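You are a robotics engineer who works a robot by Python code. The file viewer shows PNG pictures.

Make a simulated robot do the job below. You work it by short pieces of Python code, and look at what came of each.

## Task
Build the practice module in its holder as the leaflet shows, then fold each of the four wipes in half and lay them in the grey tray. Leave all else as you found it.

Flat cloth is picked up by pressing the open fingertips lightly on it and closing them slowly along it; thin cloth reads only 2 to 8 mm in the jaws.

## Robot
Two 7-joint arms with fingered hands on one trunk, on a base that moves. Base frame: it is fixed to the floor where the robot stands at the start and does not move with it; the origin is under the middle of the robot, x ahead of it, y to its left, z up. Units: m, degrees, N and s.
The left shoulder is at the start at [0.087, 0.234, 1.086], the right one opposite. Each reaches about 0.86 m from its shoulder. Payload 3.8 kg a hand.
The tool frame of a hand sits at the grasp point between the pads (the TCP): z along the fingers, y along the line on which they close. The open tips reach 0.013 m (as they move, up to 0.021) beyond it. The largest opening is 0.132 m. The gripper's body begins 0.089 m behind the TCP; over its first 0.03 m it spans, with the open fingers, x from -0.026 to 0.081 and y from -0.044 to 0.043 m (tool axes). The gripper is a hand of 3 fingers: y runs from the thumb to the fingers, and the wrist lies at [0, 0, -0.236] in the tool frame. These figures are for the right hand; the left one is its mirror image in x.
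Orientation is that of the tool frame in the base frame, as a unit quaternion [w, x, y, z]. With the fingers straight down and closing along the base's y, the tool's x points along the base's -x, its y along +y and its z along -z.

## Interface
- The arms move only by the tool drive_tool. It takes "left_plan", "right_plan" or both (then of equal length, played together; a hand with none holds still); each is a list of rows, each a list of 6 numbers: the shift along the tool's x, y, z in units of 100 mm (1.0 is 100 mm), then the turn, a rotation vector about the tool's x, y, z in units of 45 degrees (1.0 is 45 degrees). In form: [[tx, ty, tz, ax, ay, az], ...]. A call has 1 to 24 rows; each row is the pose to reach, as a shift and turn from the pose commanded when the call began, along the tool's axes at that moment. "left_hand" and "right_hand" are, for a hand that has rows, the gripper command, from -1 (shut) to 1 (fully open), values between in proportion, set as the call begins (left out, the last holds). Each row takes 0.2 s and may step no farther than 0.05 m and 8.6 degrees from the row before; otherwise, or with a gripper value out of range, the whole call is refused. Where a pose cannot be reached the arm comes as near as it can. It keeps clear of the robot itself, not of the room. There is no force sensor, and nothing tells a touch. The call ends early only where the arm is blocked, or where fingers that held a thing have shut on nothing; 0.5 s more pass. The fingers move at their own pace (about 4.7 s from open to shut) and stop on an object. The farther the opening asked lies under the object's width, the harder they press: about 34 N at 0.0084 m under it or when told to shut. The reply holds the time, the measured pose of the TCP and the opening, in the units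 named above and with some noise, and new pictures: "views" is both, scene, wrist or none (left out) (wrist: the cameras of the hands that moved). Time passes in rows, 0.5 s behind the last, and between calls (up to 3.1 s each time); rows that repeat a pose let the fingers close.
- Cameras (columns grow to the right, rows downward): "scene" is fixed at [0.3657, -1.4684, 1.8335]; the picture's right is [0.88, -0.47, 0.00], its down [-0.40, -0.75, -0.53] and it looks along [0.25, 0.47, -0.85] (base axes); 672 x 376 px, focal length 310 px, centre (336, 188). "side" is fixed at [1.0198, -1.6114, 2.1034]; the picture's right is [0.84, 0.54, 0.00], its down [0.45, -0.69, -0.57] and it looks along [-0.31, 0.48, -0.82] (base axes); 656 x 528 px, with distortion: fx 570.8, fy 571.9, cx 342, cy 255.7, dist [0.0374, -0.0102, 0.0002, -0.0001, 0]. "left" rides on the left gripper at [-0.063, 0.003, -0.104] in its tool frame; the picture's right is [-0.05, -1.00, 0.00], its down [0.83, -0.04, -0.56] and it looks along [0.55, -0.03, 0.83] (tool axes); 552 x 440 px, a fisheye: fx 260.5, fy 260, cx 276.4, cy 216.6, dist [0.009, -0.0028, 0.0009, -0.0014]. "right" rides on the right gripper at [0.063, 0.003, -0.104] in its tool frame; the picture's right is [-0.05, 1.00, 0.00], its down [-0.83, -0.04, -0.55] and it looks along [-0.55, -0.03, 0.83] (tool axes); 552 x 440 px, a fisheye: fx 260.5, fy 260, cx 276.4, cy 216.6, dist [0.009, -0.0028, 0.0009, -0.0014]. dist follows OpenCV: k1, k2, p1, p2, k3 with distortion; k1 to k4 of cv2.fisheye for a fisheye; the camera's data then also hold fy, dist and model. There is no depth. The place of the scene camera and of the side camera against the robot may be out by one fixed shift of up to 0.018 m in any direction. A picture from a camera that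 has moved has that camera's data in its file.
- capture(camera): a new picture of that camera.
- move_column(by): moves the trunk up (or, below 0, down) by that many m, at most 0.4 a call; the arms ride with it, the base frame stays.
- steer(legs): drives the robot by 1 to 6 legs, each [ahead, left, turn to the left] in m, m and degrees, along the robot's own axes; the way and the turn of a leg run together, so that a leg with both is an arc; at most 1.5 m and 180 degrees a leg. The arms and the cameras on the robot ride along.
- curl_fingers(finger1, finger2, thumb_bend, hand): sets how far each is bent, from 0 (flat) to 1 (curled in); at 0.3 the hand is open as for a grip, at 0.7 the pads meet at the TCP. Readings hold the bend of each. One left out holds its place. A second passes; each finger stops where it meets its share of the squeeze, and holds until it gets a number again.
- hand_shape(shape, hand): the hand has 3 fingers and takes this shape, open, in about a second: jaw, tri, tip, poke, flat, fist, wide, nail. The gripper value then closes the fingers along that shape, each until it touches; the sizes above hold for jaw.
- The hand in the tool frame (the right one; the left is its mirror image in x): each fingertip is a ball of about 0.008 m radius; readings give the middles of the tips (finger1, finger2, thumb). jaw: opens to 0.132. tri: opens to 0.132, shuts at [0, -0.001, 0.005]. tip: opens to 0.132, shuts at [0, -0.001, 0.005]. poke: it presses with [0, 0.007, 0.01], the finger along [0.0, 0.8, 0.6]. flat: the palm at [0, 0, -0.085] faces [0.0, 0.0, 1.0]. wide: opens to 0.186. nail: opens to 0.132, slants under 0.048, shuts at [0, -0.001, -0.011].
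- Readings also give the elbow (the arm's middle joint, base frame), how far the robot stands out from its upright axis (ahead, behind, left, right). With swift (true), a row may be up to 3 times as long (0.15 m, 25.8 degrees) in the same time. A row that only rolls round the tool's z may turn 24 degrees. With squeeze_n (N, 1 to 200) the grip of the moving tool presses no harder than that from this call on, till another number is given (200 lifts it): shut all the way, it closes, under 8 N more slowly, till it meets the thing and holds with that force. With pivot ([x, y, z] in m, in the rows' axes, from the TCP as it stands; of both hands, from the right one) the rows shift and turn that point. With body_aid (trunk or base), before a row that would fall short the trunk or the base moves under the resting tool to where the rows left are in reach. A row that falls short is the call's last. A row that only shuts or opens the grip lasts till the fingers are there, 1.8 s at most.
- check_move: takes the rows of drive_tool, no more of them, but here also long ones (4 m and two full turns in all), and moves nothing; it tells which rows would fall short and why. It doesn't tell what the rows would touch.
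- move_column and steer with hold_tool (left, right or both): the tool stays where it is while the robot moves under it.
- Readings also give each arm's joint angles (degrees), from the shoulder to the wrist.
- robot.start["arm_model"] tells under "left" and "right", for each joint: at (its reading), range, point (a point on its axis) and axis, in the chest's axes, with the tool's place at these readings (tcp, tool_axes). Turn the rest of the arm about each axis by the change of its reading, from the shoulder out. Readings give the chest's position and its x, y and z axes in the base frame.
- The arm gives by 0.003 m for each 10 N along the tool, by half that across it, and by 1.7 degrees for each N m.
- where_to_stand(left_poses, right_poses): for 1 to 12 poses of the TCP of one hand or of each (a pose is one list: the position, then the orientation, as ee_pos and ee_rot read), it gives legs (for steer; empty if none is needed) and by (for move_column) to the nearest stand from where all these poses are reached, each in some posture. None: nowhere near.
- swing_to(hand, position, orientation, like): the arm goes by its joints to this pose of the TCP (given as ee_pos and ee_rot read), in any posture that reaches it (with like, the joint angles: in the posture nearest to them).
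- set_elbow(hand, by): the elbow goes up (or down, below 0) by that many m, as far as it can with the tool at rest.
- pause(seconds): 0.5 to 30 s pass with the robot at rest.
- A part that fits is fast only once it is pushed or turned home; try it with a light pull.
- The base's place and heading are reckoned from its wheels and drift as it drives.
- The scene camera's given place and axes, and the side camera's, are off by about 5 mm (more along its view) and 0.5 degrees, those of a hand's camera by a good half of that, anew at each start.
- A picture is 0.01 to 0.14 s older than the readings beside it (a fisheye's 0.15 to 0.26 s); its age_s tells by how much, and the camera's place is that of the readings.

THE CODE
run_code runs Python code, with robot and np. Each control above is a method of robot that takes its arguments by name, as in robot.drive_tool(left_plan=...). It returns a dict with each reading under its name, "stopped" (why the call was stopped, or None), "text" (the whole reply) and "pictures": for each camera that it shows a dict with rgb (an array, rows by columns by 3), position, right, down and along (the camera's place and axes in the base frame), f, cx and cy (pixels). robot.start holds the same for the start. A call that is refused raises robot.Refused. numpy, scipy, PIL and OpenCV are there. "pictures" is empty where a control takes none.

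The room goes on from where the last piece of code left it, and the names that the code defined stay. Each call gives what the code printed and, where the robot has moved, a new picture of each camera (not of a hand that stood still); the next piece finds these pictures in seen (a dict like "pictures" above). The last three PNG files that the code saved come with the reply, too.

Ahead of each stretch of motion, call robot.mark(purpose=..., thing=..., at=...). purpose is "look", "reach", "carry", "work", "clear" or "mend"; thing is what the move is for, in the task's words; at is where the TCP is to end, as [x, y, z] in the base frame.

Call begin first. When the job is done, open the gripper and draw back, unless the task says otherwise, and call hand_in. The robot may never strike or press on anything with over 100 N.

Request:
begin()

```text
The code runs in /workdir/runs/start0.
clock: 0.0
left_ee_pos: [0.4339, -0.0853, 0.9787]
left_ee_rot: [0.003, -0.004, 1.0, 0.0]
left_gripper_width: 0.1319
left_shape: jaw
left_bend: [0.3, 0.3, 0.3]
left_fingertips: [[-0.0121, 0.0739, 0.0051], [0.0119, 0.0737, 0.0058], [0.0007, -0.0752, 0.0039]]
left_joint angles: [121.4, 25.2, -58.6, 87.9, -85.0, 106.8, 0.9]
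left_elbow: [0.4072, 0.1989, 1.1272]
right_ee_pos: [0.3684, -0.4829, 1.0422]
right_ee_rot: [0.002, -0.002, 1.0, 0.0]
right_gripper_width: 0.1319
right_shape: jaw
right_bend: [0.3, 0.3, 0.3]
right_fingertips: [[0.0115, 0.0742, 0.005], [-0.0116, 0.074, 0.0055], [-0.0006, -0.0747, 0.0039]]
right_joint angles: [-4.4, 102.0, 59.8, 99.7, 107.0, -115.2, -68.9]
right_elbow: [0.1111, -0.5531, 1.143]
trunk travel left (down, up): [-0.377, 0.105]
robot x, y, heading: [0.0003, -0.0018, -0.3]
stands out: [0.52, 0.28, 0.3, 0.62]
chest position: [0.0409, -0.0001, 1.0764]
chest axes: [[0.8945, 0.0, -0.4471], [0.0, 1.0, 0.0], [0.4471, 0.0, 0.8945]]
at 0 s; pictures: scene, right, left, side
```

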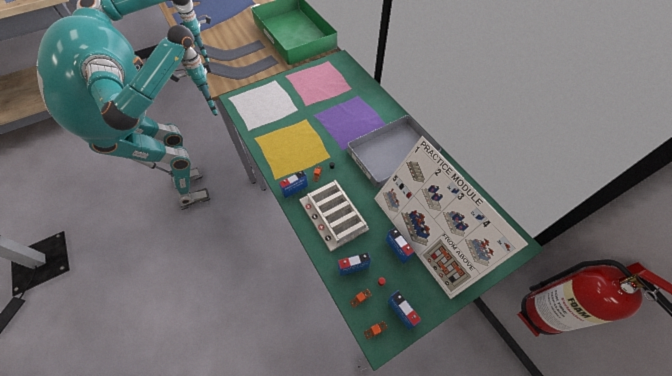

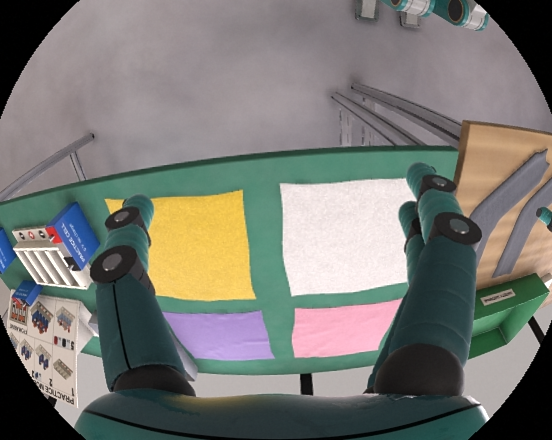

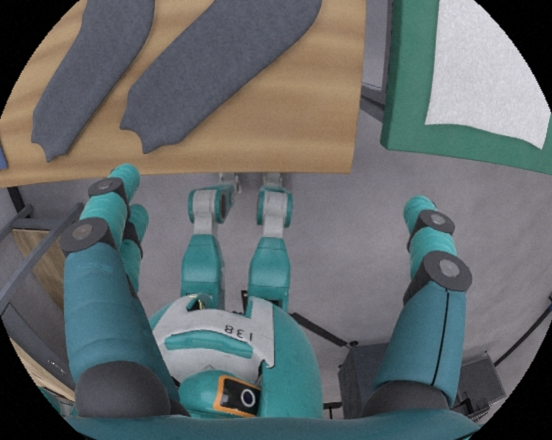

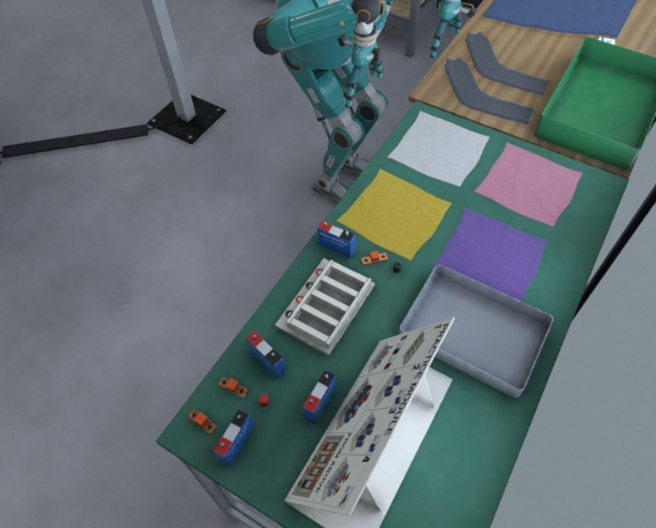

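```python
import cv2, json
from PIL import Image
print(robot.start.keys())
P=robot.start['pictures']
for k,v in P.items():
    print(k,{a:(b if a!='rgb' else b.shape) for a,b in v.items()})
print(robot.start['arm_model'])
def crop(p,box,s,name):
    im=Image.fromarray(p['rgb']).crop(box)
    im=im.resize((int(im.width*s),int(im.height*s)),Image.LANCZOS); im.save(name)
crop(P['scene'],(360,120,540,310),6,'a.png')
crop(P['side'],(150,200,470,528),4,'b.png')
crop(P['scene'],(260,150,440,350),6,'c.png')
```

```text
dict_keys(['stopped', 'text', 'clock', 'left_ee_pos', 'left_ee_rot', 'left_gripper_width', 'left_shape', 'left_bend', 'left_fingertips', 'left_joint angles', 'left_elbow', 'right_ee_pos', 'right_ee_rot', 'right_gripper_width', 'right_shape', 'right_bend', 'right_fingertips', 'right_joint angles', 'right_elbow', 'trunk travel left (down, up)', 'robot x, y, heading', 'stands out', 'chest position', 'chest axes', 'pictures', 'arm_model'])
scene {'position': array([ 0.3657, -1.4684,  1.8335]), 'right': array([ 0.8833, -0.4689,  0.    ]), 'down': array([-0.3985, -0.7507, -0.5269]), 'along': array([ 0.2471,  0.4654, -0.8499]), 'f': 309.7, 'cx': 336.0, 'cy': 188.0, 'age_s': 0.105, 'rgb': (376, 672, 3)}
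right {'position': array([ 0.3052, -0.4804,  1.1465]), 'right': array([4.740e-02, 9.988e-01, 4.000e-04]), 'down': array([ 0.8295, -0.0396,  0.5571]), 'along': array([ 0.5565, -0.026 , -0.8305]), 'f': 260.5, 'cx': 276.4, 'cy': 216.6, 'fy': 260.0, 'dist': array([ 0.009 , -0.0028,  0.0009, -0.0014]), 'model': 'fisheye', 'age_s': 0.189, 'rgb': (440, 552, 3)}
left {'position': array([ 0.4955, -0.0825,  1.0834]), 'right': array([ 5.910e-02, -9.983e-01, -4.000e-04]), 'down': array([-0.8326, -0.0495,  0.5516]), 'along': array([-0.5507, -0.0323, -0.8341]), 'f': 260.5, 'cx': 276.4, 'cy': 216.6, 'fy': 260.0, 'dist': array([ 0.009 , -0.0028,  0.0009, -0.0014]), 'model': 'fisheye', 'age_s': 0.192, 'rgb': (440, 552, 3)}
side {'position': array([ 1.0198, -1.6114,  2.1034]), 'right': array([0.8395, 0.5433, 0.    ]), 'down': array([ 0.446 , -0.6891, -0.5712]), 'along': array([-0.3104,  0.4796, -0.8208]), 'f': 570.8, 'cx': 342.0, 'cy': 255.7, 'fy': 571.9, 'dist': array([ 0.0374, -0.0102,  0.0002, -0.0001,  0.    ]), 'model': 'radial', 'age_s': 0.088, 'rgb': (528, 656, 3)}
{'left': {'at': [121.42, 25.15, -58.63, 87.86, -84.96, 106.81, 0.95], 'range': [[-66.0, 170.0], [-23.0, 147.0], [-147.0, 147.0], [2.0, 144.0], [-164.0, 164.0], [-115.0, 115.0], [-172.0, 172.0]], 'point': [[0.02, 0.1739, 0.0], [0.0374, 0.2337, 0.0296], [0.1192, 0.2318, 0.0813], [0.3049, 0.1989, 0.2087], [0.3168, 0.1082, 0.2484], [0.2887, -0.0856, 0.2996], [0.3136, -0.0855, 0.2505]], 'axis': [[0.0, -0.9553, -0.2955], [-0.5213, -0.2522, 0.8153], [-0.8452, 0.0202, -0.5341], [0.5066, -0.2882, -0.8126], [0.1387, 0.9574, -0.2531], [0.8921, -0.0099, 0.4517], [-0.4517, -0.0007, 0.8922]], 'slides': [False, False, False, False, False, False, False], 'tcp': [0.3955, -0.0854, 0.0887], 'tool_axes': [[-0.8921, -0.0067, -0.4517], [-0.0063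, 1.0, -0.0024], [0.4517, 0.0007, -0.8922]]}, 'right': {'at': [-4.43, 101.97, 59.85, 99.68, 107.01, -115.24, -68.86], 'range': [[-66.0, 170.0], [-23.0, 147.0], [-147.0, 147.0], [2.0, 144.0], [-164.0, 164.0], [-115.0, 115.0], [-172.0, 172.0]], 'point': [[0.02, -0.1739, 0.0], [0.0184, -0.2429, 0.0001], [0.0178, -0.3375, 0.0201], [0.0329, -0.5533, 0.0909], [0.0889, -0.5496, 0.1733], [0.2023, -0.483, 0.3271], [0.2271, -0.483, 0.278]], 'axis': [[0.0, -0.9553, 0.2955], [-0.997, 0.0228, 0.0737], [-0.007, -0.9782, 0.2077], [-0.8235, 0.1235, 0.5537], [0.5604, 0.3293, 0.7599], [0.3256, -0.9313, 0.1635], [0.45, 0.0005, -0.8931]], 'slides': [False, False, False, False, False, False, False], 'tcp': [0.3087, -0.4829, 0.116], 'tool_axes': [[-0.893, -0.0039, -0.45], [-0.0037, 1.0, -0.0013], [0.45, 0.0005, -0.8931]]}}
at 0 s; pictures: a.png, b.png, c.png
```

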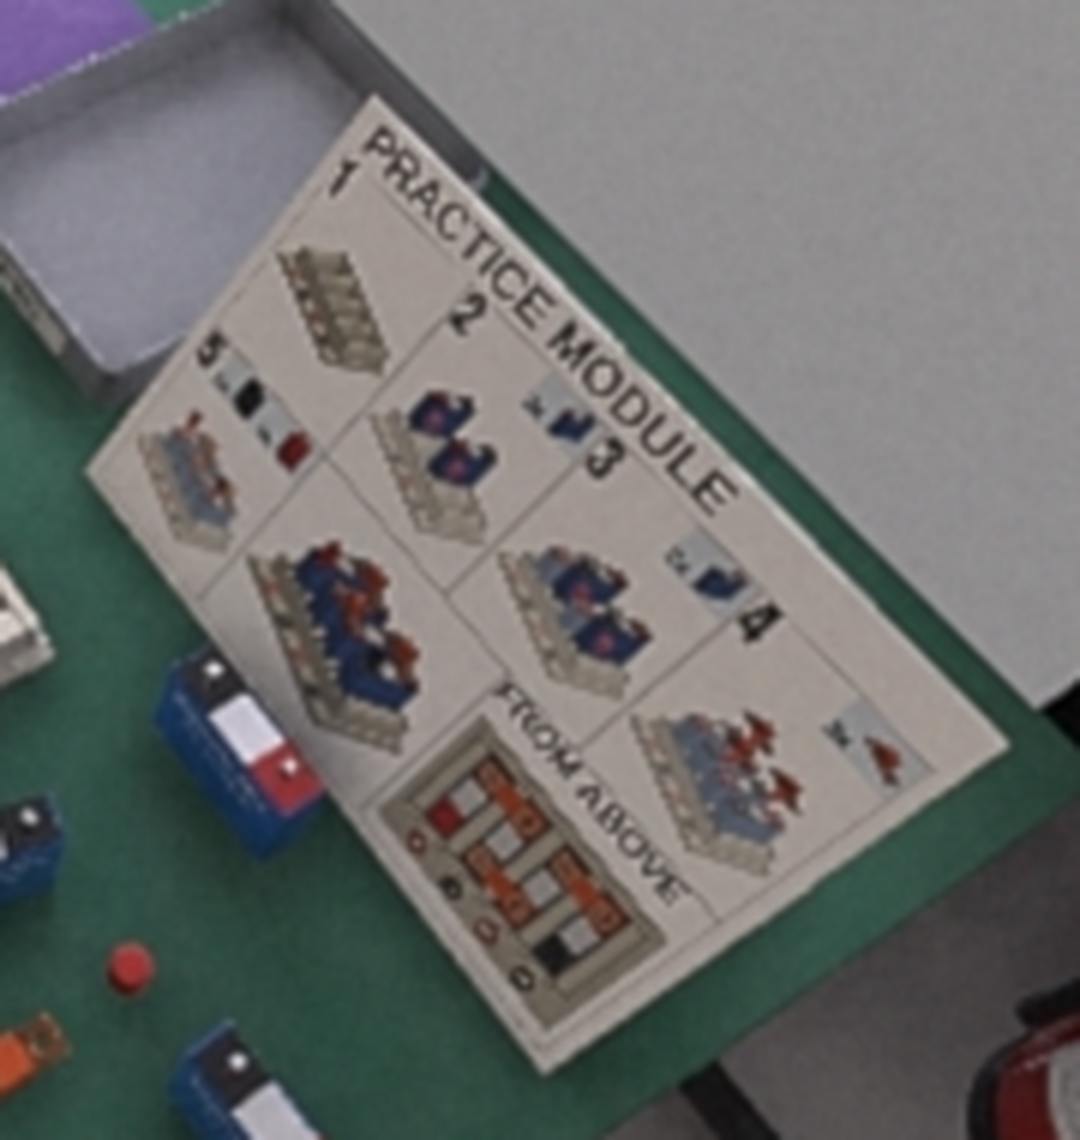

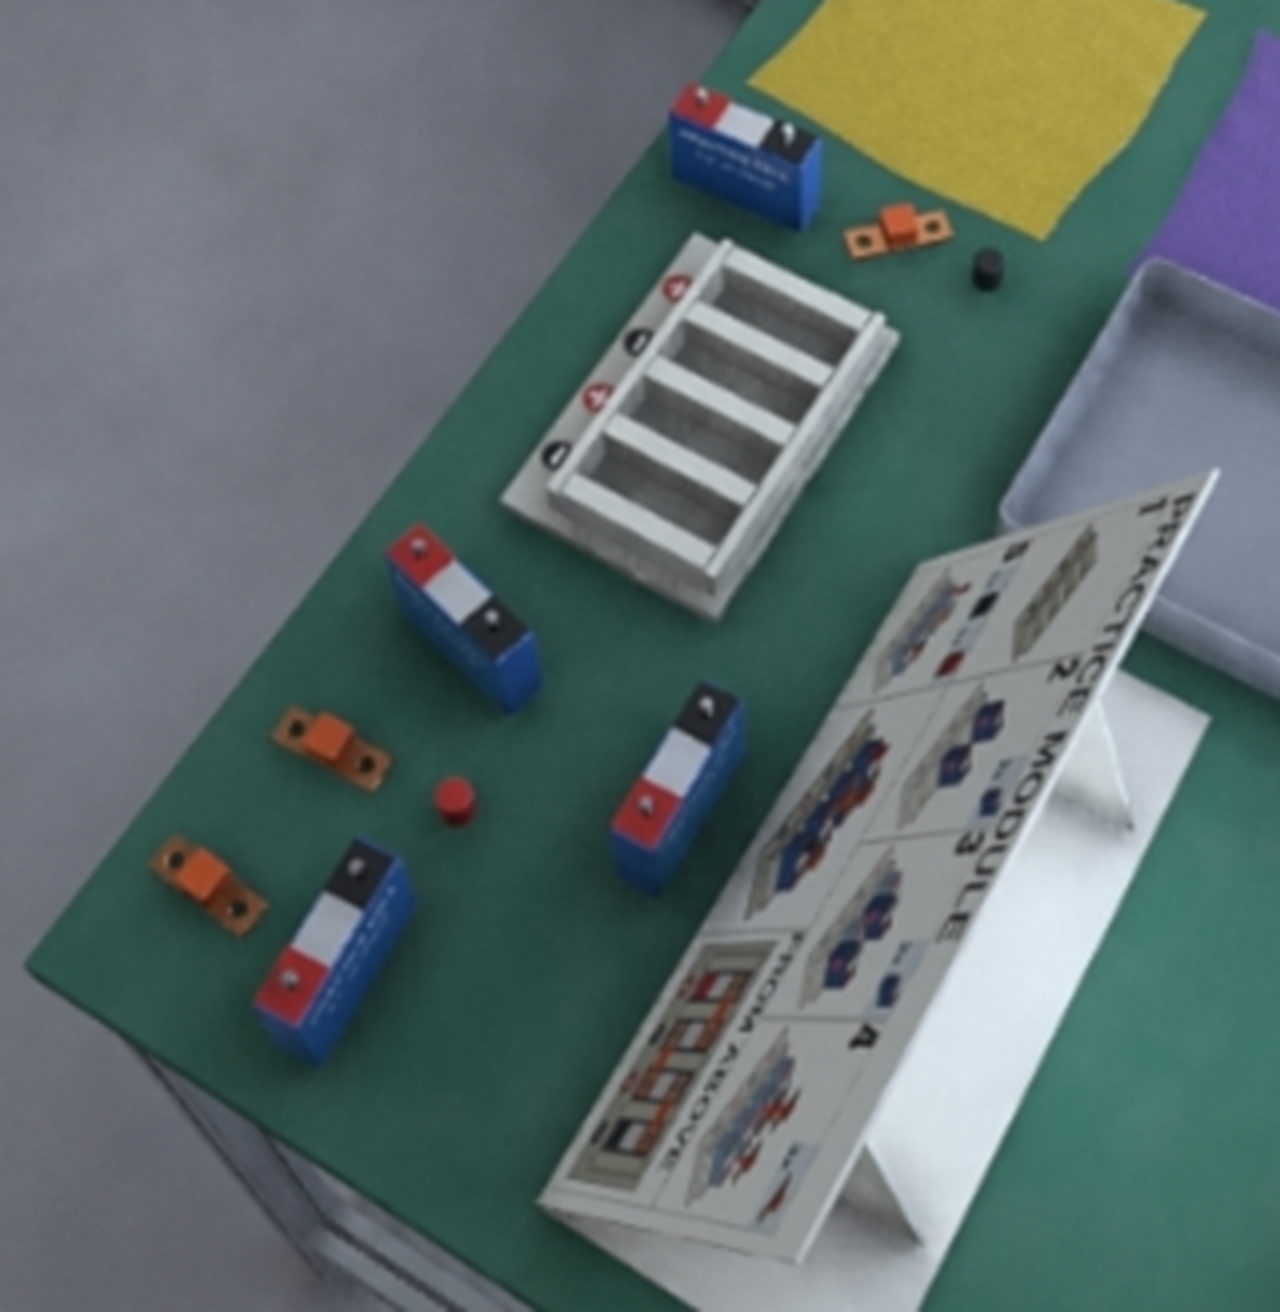

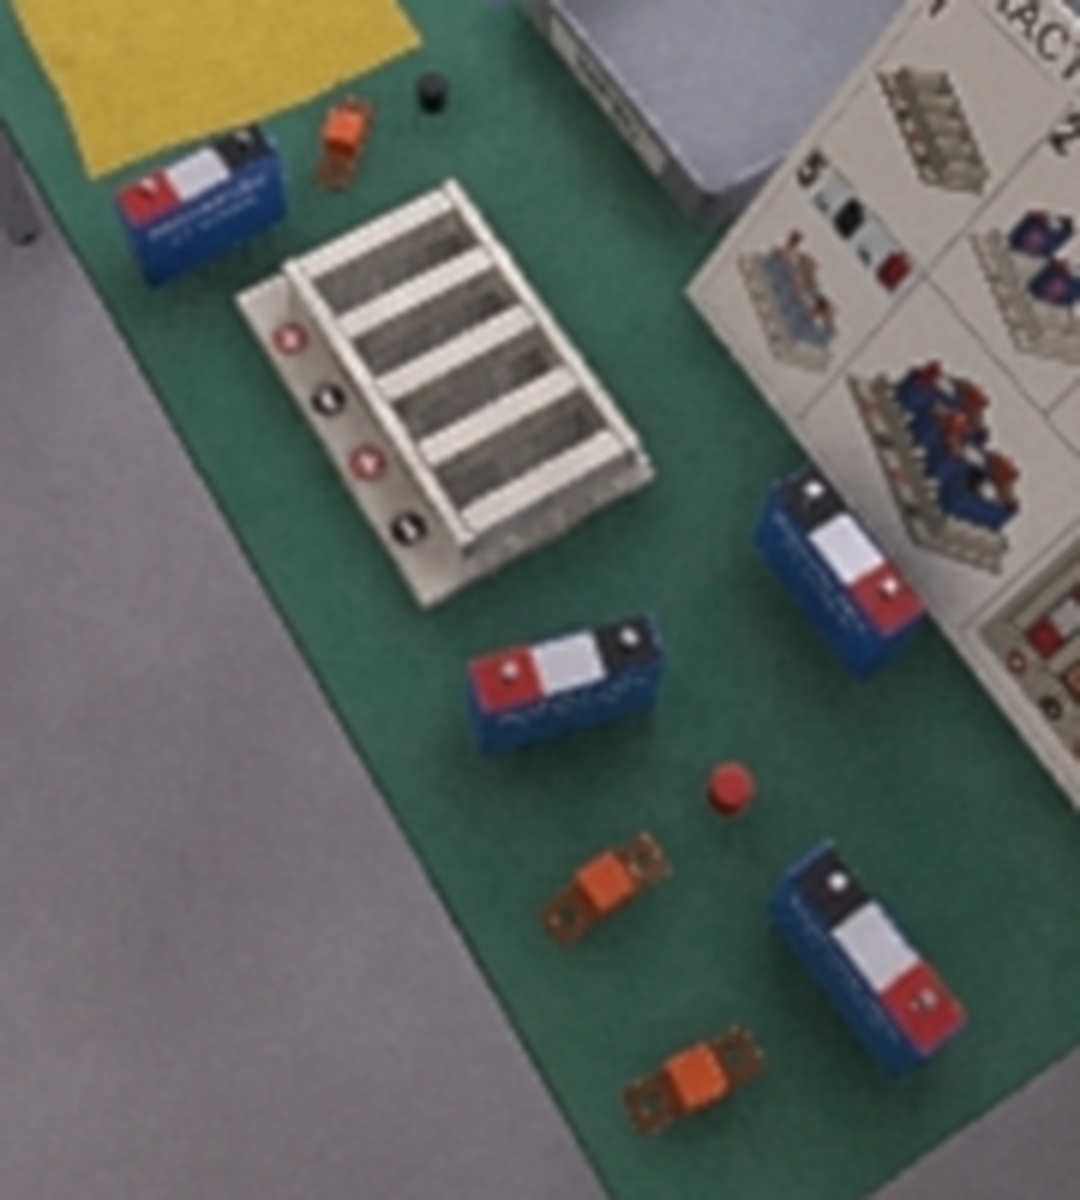

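```python
from scipy.spatial.transform import Rotation as Rot
from scipy.optimize import least_squares
np.set_printoptions(precision=4,suppress=True)
def camR(p): return np.array([p['right'],p['down'],p['along']],float)
def proj(p,X):
    X=np.atleast_2d(np.array(X,float))
    c=(X-np.array(p['position']))@camR(p).T
    f=p['f'];fy=p.get('fy',f)
    m=p.get('model')
    if m=='fisheye':
        r=np.hypot(c[:,0],c[:,1]);th=np.arctan2(r,c[:,2]);k=p['dist']
        td=th*(1+k[0]*th**2+k[1]*th**4+k[2]*th**6+k[3]*th**8)
        x=c[:,0]/np.maximum(r,1e-12)*td;y=c[:,1]/np.maximum(r,1e-12)*td
    else:
        x=c[:,0]/c[:,2];y=c[:,1]/c[:,2]
        if m=='radial':
            k1,k2,p1,p2,k3=p['dist'];r2=x*x+y*y;d=1+k1*r2+k2*r2**2+k3*r2**3
            x,y=x*d+2*p1*x*y+p2*(r2+2*x*x),y*d+p1*(r2+2*y*y)+2*p2*x*y
    return np.stack([f*x+p['cx'],fy*y+p['cy']],1)
def ray(p,uv):
    u,v=uv;f=p['f'];fy=p.get('fy',f);x=(u-p['cx'])/f;y=(v-p['cy'])/fy;m=p.get('model')
    if m=='fisheye':
        td=np.hypot(x,y);th=td;k=p['dist']
        for _ in range(20): th=td/(1+k[0]*th**2+k[1]*th**4+k[2]*th**6+k[3]*th**8)
        d=np.array([np.sin(th)*x/max(td,1e-12),np.sin(th)*y/max(td,1e-12),np.cos(th)])
    else:
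        if m=='radial':
            k1,k2,p1,p2,k3=p['dist'];x0,y0=x,y
            for _ in range(20):
                r2=x*x+y*y;dd=1+k1*r2+k2*r2**2+k3*r2**3
                x,y=(x0-2*p1*x*y-p2*(r2+2*x*x))/dd,(y0-p1*(r2+2*y*y)-2*p2*x*y)/dd
        d=np.array([x,y,1.])
    d=camR(p).T@d
    return d/np.linalg.norm(d)
def onz(p,uv,z):
    d=ray(p,uv);o=np.array(p['position']);return o+d*(z-o[2])/d[2]
def tri(obs):
    A=np.zeros((3,3));b=np.zeros(3)
    for p,uv in obs:
        d=ray(p,uv);M=np.eye(3)-np.outer(d,d);A+=M;b+=M@np.array(p['position'])
    X=np.linalg.solve(A,b)
    return X,[np.round(proj(p,X)[0]-np.array(uv),1) for p,uv in obs]
def avg(cam,n=8):
    L=[robot.capture(camera=cam) for _ in range(n)]
    ps=[l['pictures'][cam] for l in L]
    p=dict(ps[-1]);p['rgb']=np.mean([q['rgb'].astype(float) for q in ps],0).round().astype(np.uint8)
    for k in ['position','right','down','along']: p[k]=np.mean([q[k] for q in ps],0)
    return p
r=robot.capture(camera='scene');print(r.keys(), r['text'])
S0=avg('scene',10);D0=avg('side',10);R0=avg('right',6)
def gridcrop(p,box,s,name,step=10,pts=None,lines=None,gamma=1.0):
    x0,y0,x1,y1=box
    im=p['rgb']
    if gamma!=1: im=(255*(im/255.)**gamma).astype(np.uint8)
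    M=np.array([[s,0,-x0*s],[0,s,-y0*s]],float)
    o=cv2.warpAffine(im,M,(int((x1-x0)*s),int((y1-y0)*s)),flags=cv2.INTER_CUBIC)
    if step:
        for x in range(int(np.ceil(x0/step))*step,int(x1),step):
            X=int((x-x0)*s);cv2.line(o,(X,0),(X,8),(255,255,0),1);cv2.putText(o,str(x),(X+2,20),0,0.4,(255,255,0),1)
        for y in range(int(np.ceil(y0/step))*step,int(y1),step):
            Y=int((y-y0)*s);cv2.line(o,(0,Y),(8,Y),(255,255,0),1);cv2.putText(o,str(y),(10,Y+4),0,0.4,(255,255,0),1)
    if pts is not None:
        for q in proj(p,pts):
            cv2.circle(o,(int(round((q[0]-x0)*s)),int(round((q[1]-y0)*s))),3,(0,255,255),1)
    if lines is not None:
        for l in lines:
            l=np.array(l,float)
            ll=np.concatenate([np.linspace(l[i],l[i+1],8) for i in range(len(l)-1)])
            q=(proj(p,ll)-[x0,y0])*s
            cv2.polylines(o,[np.round(q*16).astype(np.int32)],False,(0,255,255),1,cv2.LINE_AA,4)
    Image.fromarray(o).save(name)
gridcrop(S0,(270,150,440,350),6,'a.png')
gridcrop(D0,(150,200,430,480),4,'b.png',20)
gridcrop(R0,(0,190,130,420),5,'c.png',20)
```

```text
dict_keys(['stopped', 'text', 'taken', 'pictures']) taken
at 0 s; pictures: a.png, b.png, c.png
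```

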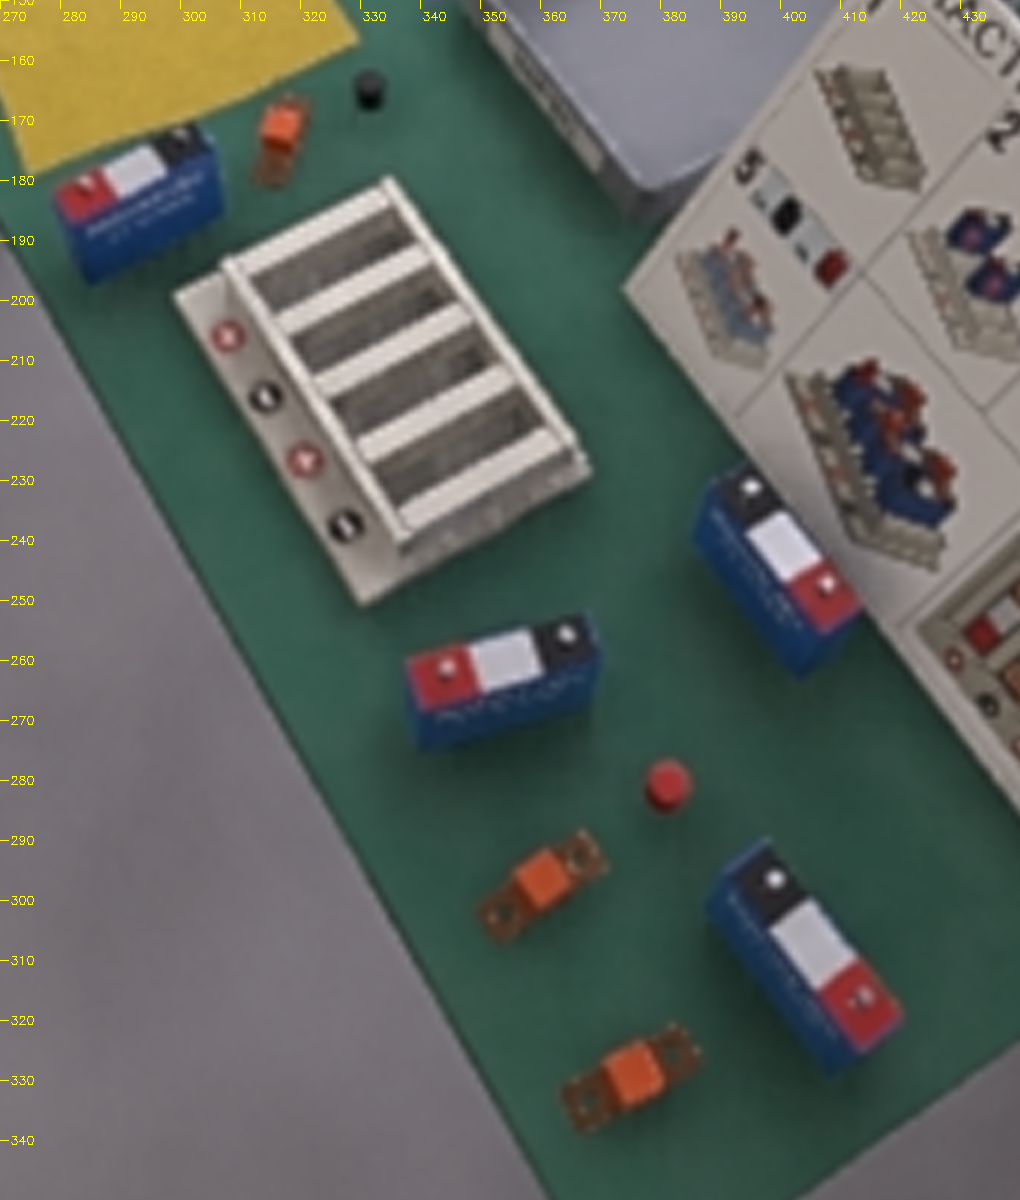

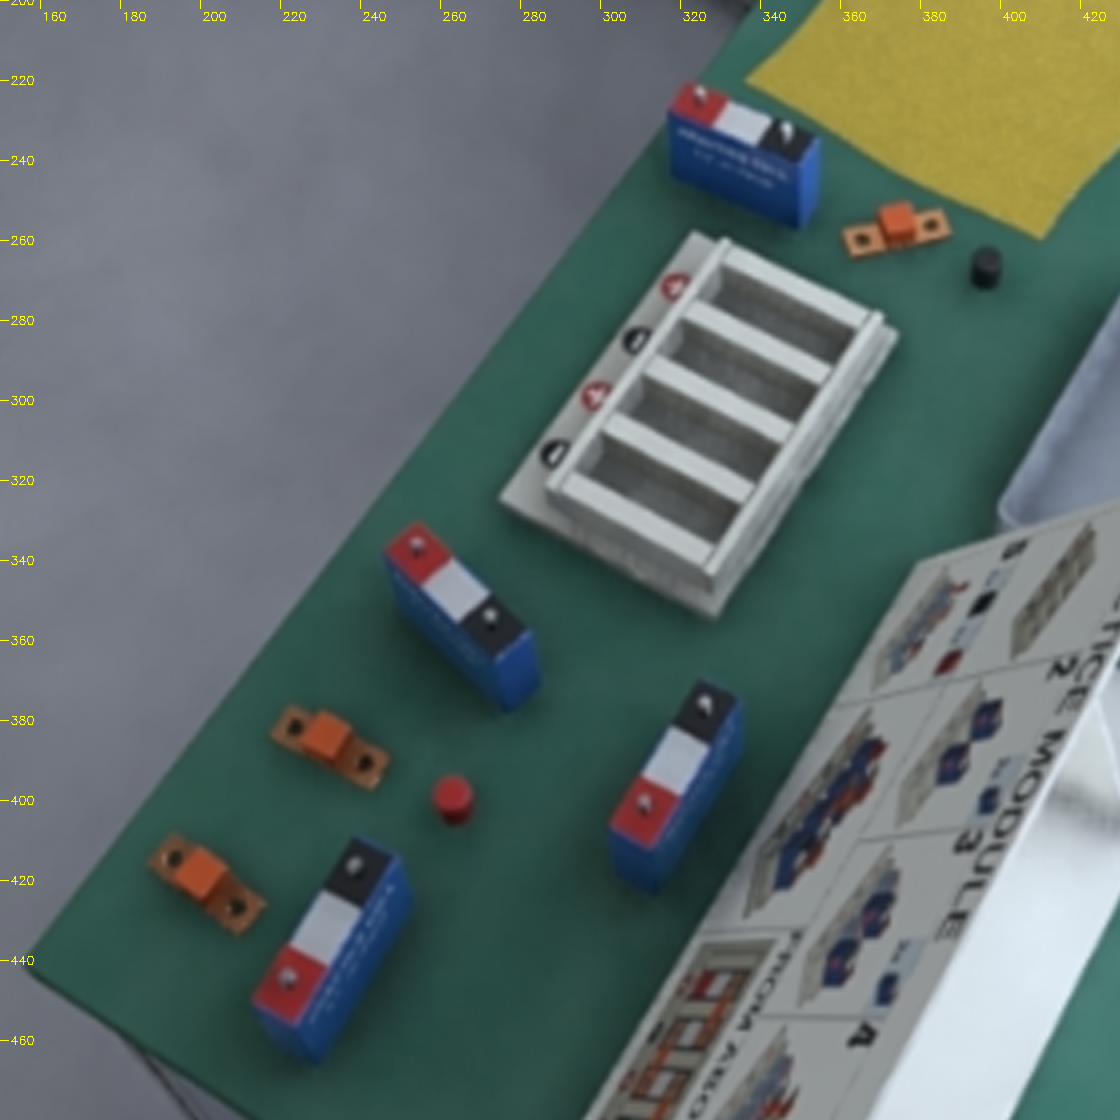

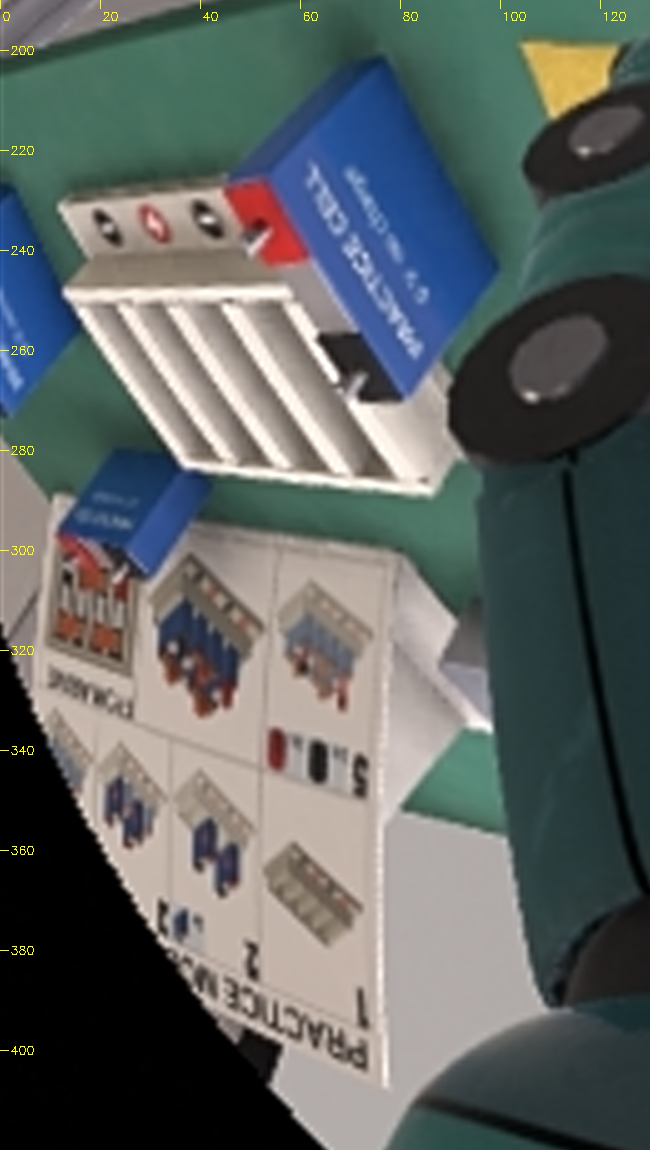

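```python
def sa(x,y): return (270+x/6,150+y/6)
def sb(x,y): return (150+x/4,200+y/4)
def sc(x,y): return (x/5,190+y/5)
F={
'yellow_c':(sa(28,178),sb(745,80),sc(523,43)),
'yellow_d':(sa(360,42),sb(1043,240),None),
'base_FL':(sa(173,295),sb(694,231),None),
'base_FR':(sa(360,602),sb(499,497),sc(58,203)),
'base_BR':(sa(591,466),sb(714,612),None),
'wall_FL':(sa(225,260),sb(724,240),None),
'wall_FR':(sa(402,543),sb(553,487),sc(63,292)),
'wall_BL':(sa(389,178),sb(880,314),sc(432,494)),
'wall_BR':(sa(575,438),sb(712,572),sc(186,468)),
'm1':(sa(228,337),sb(677,287),None),
'm2':(sa(265,397),sb(638,340),sc(207,219)),
'm3':(sa(305,460),sb(597,395),sc(153,224)),
'm4':(sa(345,526),sb(555,454),sc(107,228)),
'A+':(sa(85,183),sb(700,94),sc(247,245)),
'A-':(sa(180,135),sb(786,130),sc(343,393)),
'B+':(sa(447,668),sb(417,544),None),
'B-':(sa(567,635),sb(491,617),None),
'C+':(sa(828,584),sb(644,803),None),
'C-':(sa(751,486),sb(705,704),None),
'D+':(sa(866,996),sb(287,977),None),
'D-':(sa(775,879),sb(354,865),None),
'redcap':(sa(668,780),sb(453,792),None),
'blkcap':(sa(369,84),sb(986,260),None),
'L1k':(sa(282,122),sb(897,216),None),
'L2k':(sa(543,877),sb(329,731),None),
'L3k':(sa(635,1070),sb(203,871),None),
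'L2h1':(sa(503,914),sb(294,726),None),
'L2h2':(sa(581,858),sb(366,763),None),
'L3h1':(sa(588,1101),sb(175,859),None),
'L3h2':(sa(679,1050),sb(237,906),None),
'leaf_BL':(sa(622,289),sb(917,563),sc(395,552)),
}
for k,(a,b,c) in F.items():
    X,e=tri([(S0,a),(D0,b)])
    s=f'{k} {X} {e}'
    if c is not None:
        X2,e2=tri([(S0,a),(D0,b),(R0,c)]); s+=f' | {X2} {e2}'
    print(s)
# leaflet
src=np.float32([[360+375/6-.4,120+93/6-.4],[360+1012/6-.4,120+743/6-.4],[360+545/6-.4,120+1077/6-.4],[360+83/6-.4,120+470/6-.4]])
H=cv2.getPerspectiveTransform(src,np.float32([[0,0],[1400,0],[1400,900],[0,900]]))
Image.fromarray(cv2.warpPerspective(S0['rgb'],H,(1400,900),flags=cv2.INTER_CUBIC)).save('a.png')
for a,b in [(src[0],(150+1215/4,200+468/4)),(src[1],(150+800/4,200+1263/4)),(src[2],(150+538/4,200+1203/4))]:
    print(tri([(S0,a),(D0,b)]))
```

```text
yellow_c [ 0.4639 -0.7826  0.8439] [array([-0.1, -0.2]), array([-0.1,  0.2])] | [ 0.4642 -0.7716  0.8299] [array([-0.5, -0.3]), array([2.1, 0.7]), array([-2.6, -2.3])]
yellow_d [ 0.7033 -0.7815  0.8361] [array([0.1, 0.1]), array([ 0.1, -0.3])]
base_FL [ 0.5087 -0.9114  0.8525] [array([0.2, 0.3]), array([ 0.2, -0.5])]
base_FR [ 0.5191 -1.1396  0.8525] [array([0.3, 0.8]), array([ 0.7, -1. ])] | [ 0.5201 -1.1325  0.8353] [array([-0.3,  0.7]), array([3.4, 0.3]), array([-1.9, -1.3])]
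base_BR [ 0.6733 -1.1311  0.8541] [array([0.5, 1.1]), array([ 1. , -1.5])]
wall_FL [ 0.5414 -0.9228  0.8834] [array([0.3, 0.6]), array([ 0.4, -0.8])]
wall_FR [ 0.5516 -1.1265  0.8752] [array([0.2, 0.4]), array([ 0.3, -0.6])] | [ 0.5528 -1.1213  0.8637] [array([-0.2,  0.3]), array([2.3, 0.4]), array([-1.4, -1. ])]
wall_BL [ 0.6553 -0.9157  0.8817] [array([0.2, 0.5]), array([ 0.3, -0.8])] | [ 0.6568 -0.9059  0.8668] [array([-0.6,  0.6]), array([ 2.6, -0.1]), array([-1.7, -0.7])]
wall_BR [ 0.6657 -1.1213  0.8815] [array([0.5, 1. ]), array([ 0.9, -1.4])] | [ 0.6682 -1.1136  0.8648] [array([-0.5,  1. ]), array([ 3.7, -0.2]), array([-1.8, -0.8])]
m1 [ 0.5253 -0.9553  0.8554] [array([0.2, 0.4]), array([ 0.3, -0.6])]
m2 [ 0.5273 -1.0024  0.8559] [array([0.3, 0.5]), array([ 0.4, -0.8])] | [ 0.528  -0.9929  0.8387] [array([-0.4,  0.5]), array([3. , 0.3]), array([-2.1, -1.3])]
m3 [ 0.5297 -1.0506  0.8578] [array([0.3, 0.6]), array([ 0.5, -0.9])] | [ 0.5304 -1.0412  0.8391] [array([-0.5,  0.6]), array([3.3, 0.3]), array([-2.1, -1.2])]
m4 [ 0.5316 -1.0976  0.8561] [array([0.4, 0.9]), array([ 0.7, -1.2])] | [ 0.5328 -1.0893  0.8382] [array([-0.3,  0.8]), array([3.6, 0.1]), array([-2.1, -1.4])]
A+ [ 0.4832 -0.8631  0.9302] [array([0.1, 0.2]), array([ 0.1, -0.4])] | [ 0.483  -0.852   0.9147] [array([-0.5,  0.3]), array([2.6, 0.4]), array([-2.5, -1.5])]
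A- [ 0.546  -0.8575  0.9298] [array([0.1, 0.2]), array([ 0.1, -0.3])] | [ 0.5465 -0.8465  0.915 ] [array([-0.6,  0.2]), array([2.5, 0.4]), array([-2.3, -1.3])]
B+ [ 0.5292 -1.2175  0.9305] [array([0.5, 1.1]), array([ 1. , -1.3])]
B- [ 0.5911 -1.2304  0.9288] [array([0.5, 1.1]), array([ 1. , -1.3])]
C+ [ 0.7236 -1.2703  0.9265] [array([0.7, 1.4]), array([ 1.3, -1.8])]
C- [ 0.7194 -1.206   0.9256] [array([0.6, 1.3]), array([ 1.2, -1.8])]
D+ [ 0.624  -1.4428  0.928 ] [array([0.9, 2. ]), array([ 2. , -2.2])]
D- [ 0.6163 -1.3801  0.9291] [array([0.8, 1.8]), array([ 1.7, -2. ])]
redcap [ 0.6138 -1.3053  0.863 ] [array([0.6, 1.4]), array([ 1.3, -1.6])]
blkcap [ 0.6852 -0.8301  0.8584] [array([0.1, 0.2]), array([ 0.1, -0.3])]
L1k [ 0.6202 -0.8358  0.8656] [array([0.1, 0.3]), array([ 0.2, -0.4])]
L2k [ 0.5321 -1.3159  0.8627] [array([0.4, 1.1]), array([ 1.1, -1.2])]
L3k [ 0.5256 -1.4151  0.8621] [array([0.6, 1.7]), array([ 1.6, -1.7])]
L2h1 [ 0.5074 -1.3204  0.848 ] [array([0.5, 1.3]), array([ 1.3, -1.4])]
L2h2 [ 0.5565 -1.3153  0.8482] [array([0.5, 1.3]), array([ 1.3, -1.5])]
L3h1 [ 0.501  -1.4154  0.8446] [array([0.6, 1.8]), array([ 1.7, -1.7])]
L3h2 [ 0.5507 -1.4177  0.8529] [array([0.7, 1.9]), array([ 1.9, -1.9])]
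leaf_BL [ 0.7557 -1.033   0.8416] [array([0.4, 0.8]), array([ 0.6, -1.2])] | [ 0.7577 -1.027   0.8305] [array([-0.3,  0.8]), array([ 2.4, -0.6]), array([-1. , -0.4])]
(array([ 0.9071, -1.024 ,  1.0983]), [array([0.5, 0.9]), array([ 0.7, -1.5])])
(array([ 0.9295, -1.4421,  1.0967]), [array([1.1, 1.8]), array([ 1.9, -2.6])])
(array([ 0.7771, -1.4504,  0.8387]), [array([0.6, 1.3]), array([ 1.4, -1.6])])
at 0 s; pictures: a.png
```

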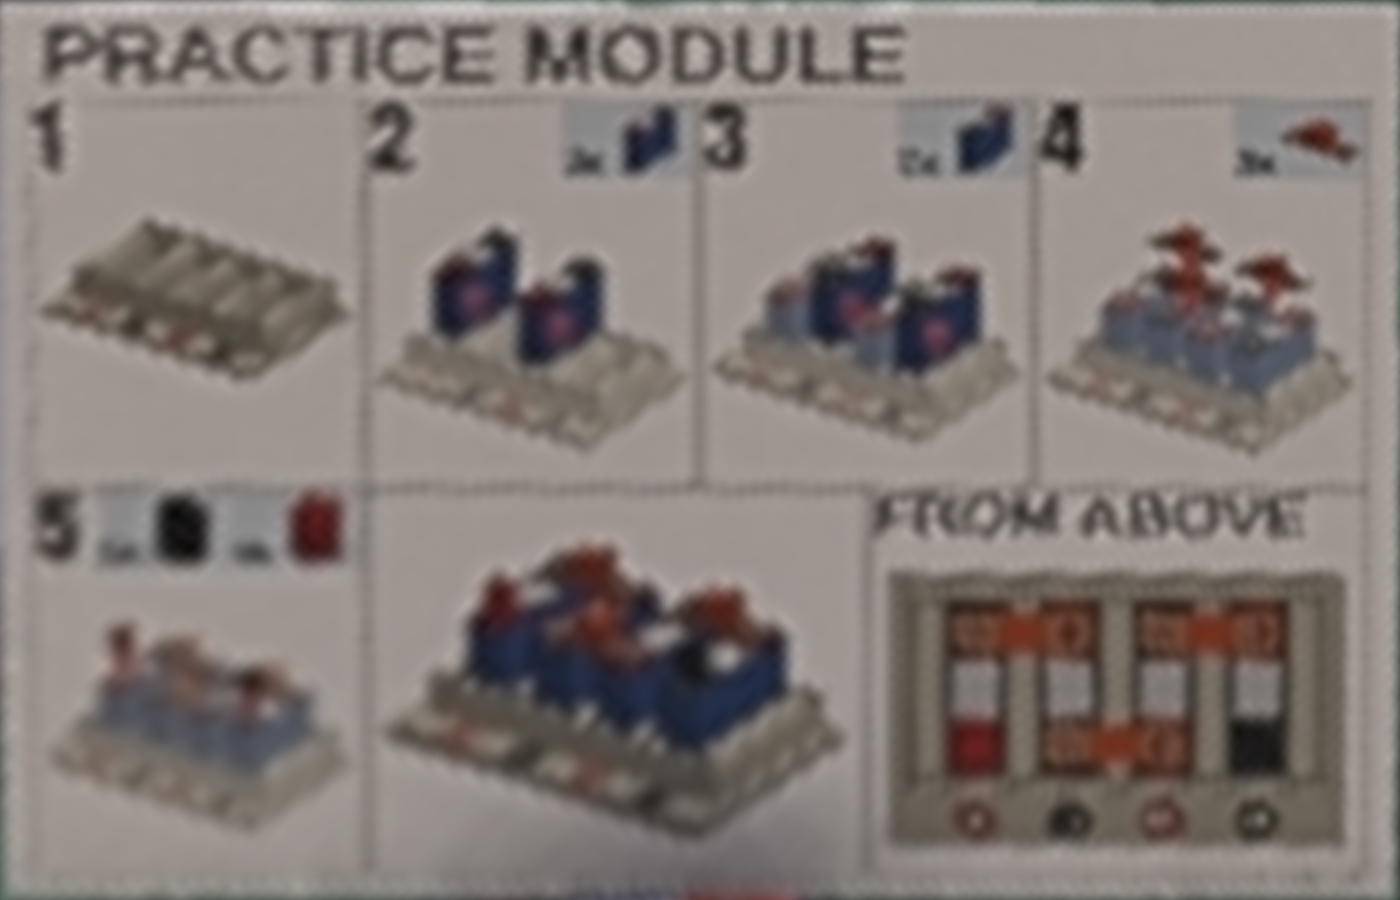

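```python
for uv in [(68,232),(68,270),(12,295),(10,262),(25,300),(0,335),(182,205),(210,198),(205,190),(250,183),(265,190)]: print('scene floor',uv,onz(S0,uv,0))
for uv in [(147,122),(183,93),(226,108),(192,143),(148,130),(0,152),(313,187),(337,200)]: print('side floor',uv,onz(D0,uv,0))
for uv in [(157,441),(415,101),(628,178),(410,98),(485,0)]: print('table',uv,onz(D0,uv,0.835))
gridcrop(D0,(230,0,656,300),2.6,'a.png',20)
gridcrop(S0,(0,0,340,260),3.4,'b.png',20)
def Rdown(yaw):  # yaw 0: closing along +y, tool x along -x
    return Rot.from_euler('z',yaw,degrees=True)*Rot.from_matrix(np.diag([-1.,1,-1]))
def q_of(R):
    q=R.as_quat();return [float(q[3]),float(q[0]),float(q[1]),float(q[2])]
def R_of(q): return Rot.from_quat([q[1],q[2],q[3],q[0]])
poses=[[0.515,-0.85,0.89]+q_of(Rdown(0)),[0.6,-0.95,0.89]+q_of(Rdown(0)),[0.56,-1.22,0.89]+q_of(Rdown(-12)),[0.72,-1.23,0.89]+q_of(Rdown(0)),[0.62,-1.41,0.89]+q_of(Rdown(0)),[0.6,-1.0,0.9]+q_of(Rdown(90)),[0.53,-1.41,0.84]+q_of(Rdown(0))]
print(robot.where_to_stand(right_poses=poses)['text'])
```

```text
scene floor (68, 232) [-0.7721  0.0474  0.    ]
scene floor (68, 270) [-0.7884 -0.2224  0.    ]
scene floor (12, 295) [-1.0818 -0.2307 -0.    ]
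scene floor (10, 262) [-1.096  -0.0035 -0.    ]
scene floor (25, 300) [-1.0159 -0.2969  0.    ]
scene floor (0, 335) [-1.135  -0.4386  0.    ]
scene floor (182, 205) [-0.0808 -0.0969  0.    ]
scene floor (210, 198) [ 0.101  -0.1319  0.    ]
scene floor (205, 190) [ 0.0883 -0.0526  0.    ]
scene floor (250, 183) [ 0.3837 -0.1441  0.    ]
scene floor (265, 190) [ 0.456  -0.2478  0.    ]
side floor (147, 122) [-1.1175 -0.2196  0.    ]
side floor (183, 93) [-1.1154  0.0609  0.    ]
side floor (226, 108) [-0.8378  0.0958  0.    ]
side floor (192, 143) [-0.8137 -0.2084  0.    ]
side floor (148, 130) [-1.0703 -0.2615  0.    ]
side floor (0, 152) [-1.5765 -0.7869  0.    ]
side floor (313, 187) [-0.1171 -0.1161  0.    ]
side floor (337, 200) [ 0.027  -0.1217  0.    ]
table (157, 441) [ 0.4679 -1.5063  0.835 ]
table (415, 101) [ 0.4041 -0.2137  0.835 ]
table (628, 178) [ 1.0989 -0.1753  0.835 ]
table (410, 98) [ 0.3829 -0.2096  0.835 ]
table (485, 0) [0.3503 0.4445 0.835 ]
legs: [[0.225, -0.825, 0.0]]
by: -0.1
at 0 s; pictures: scene, side, a.png, b.png
```

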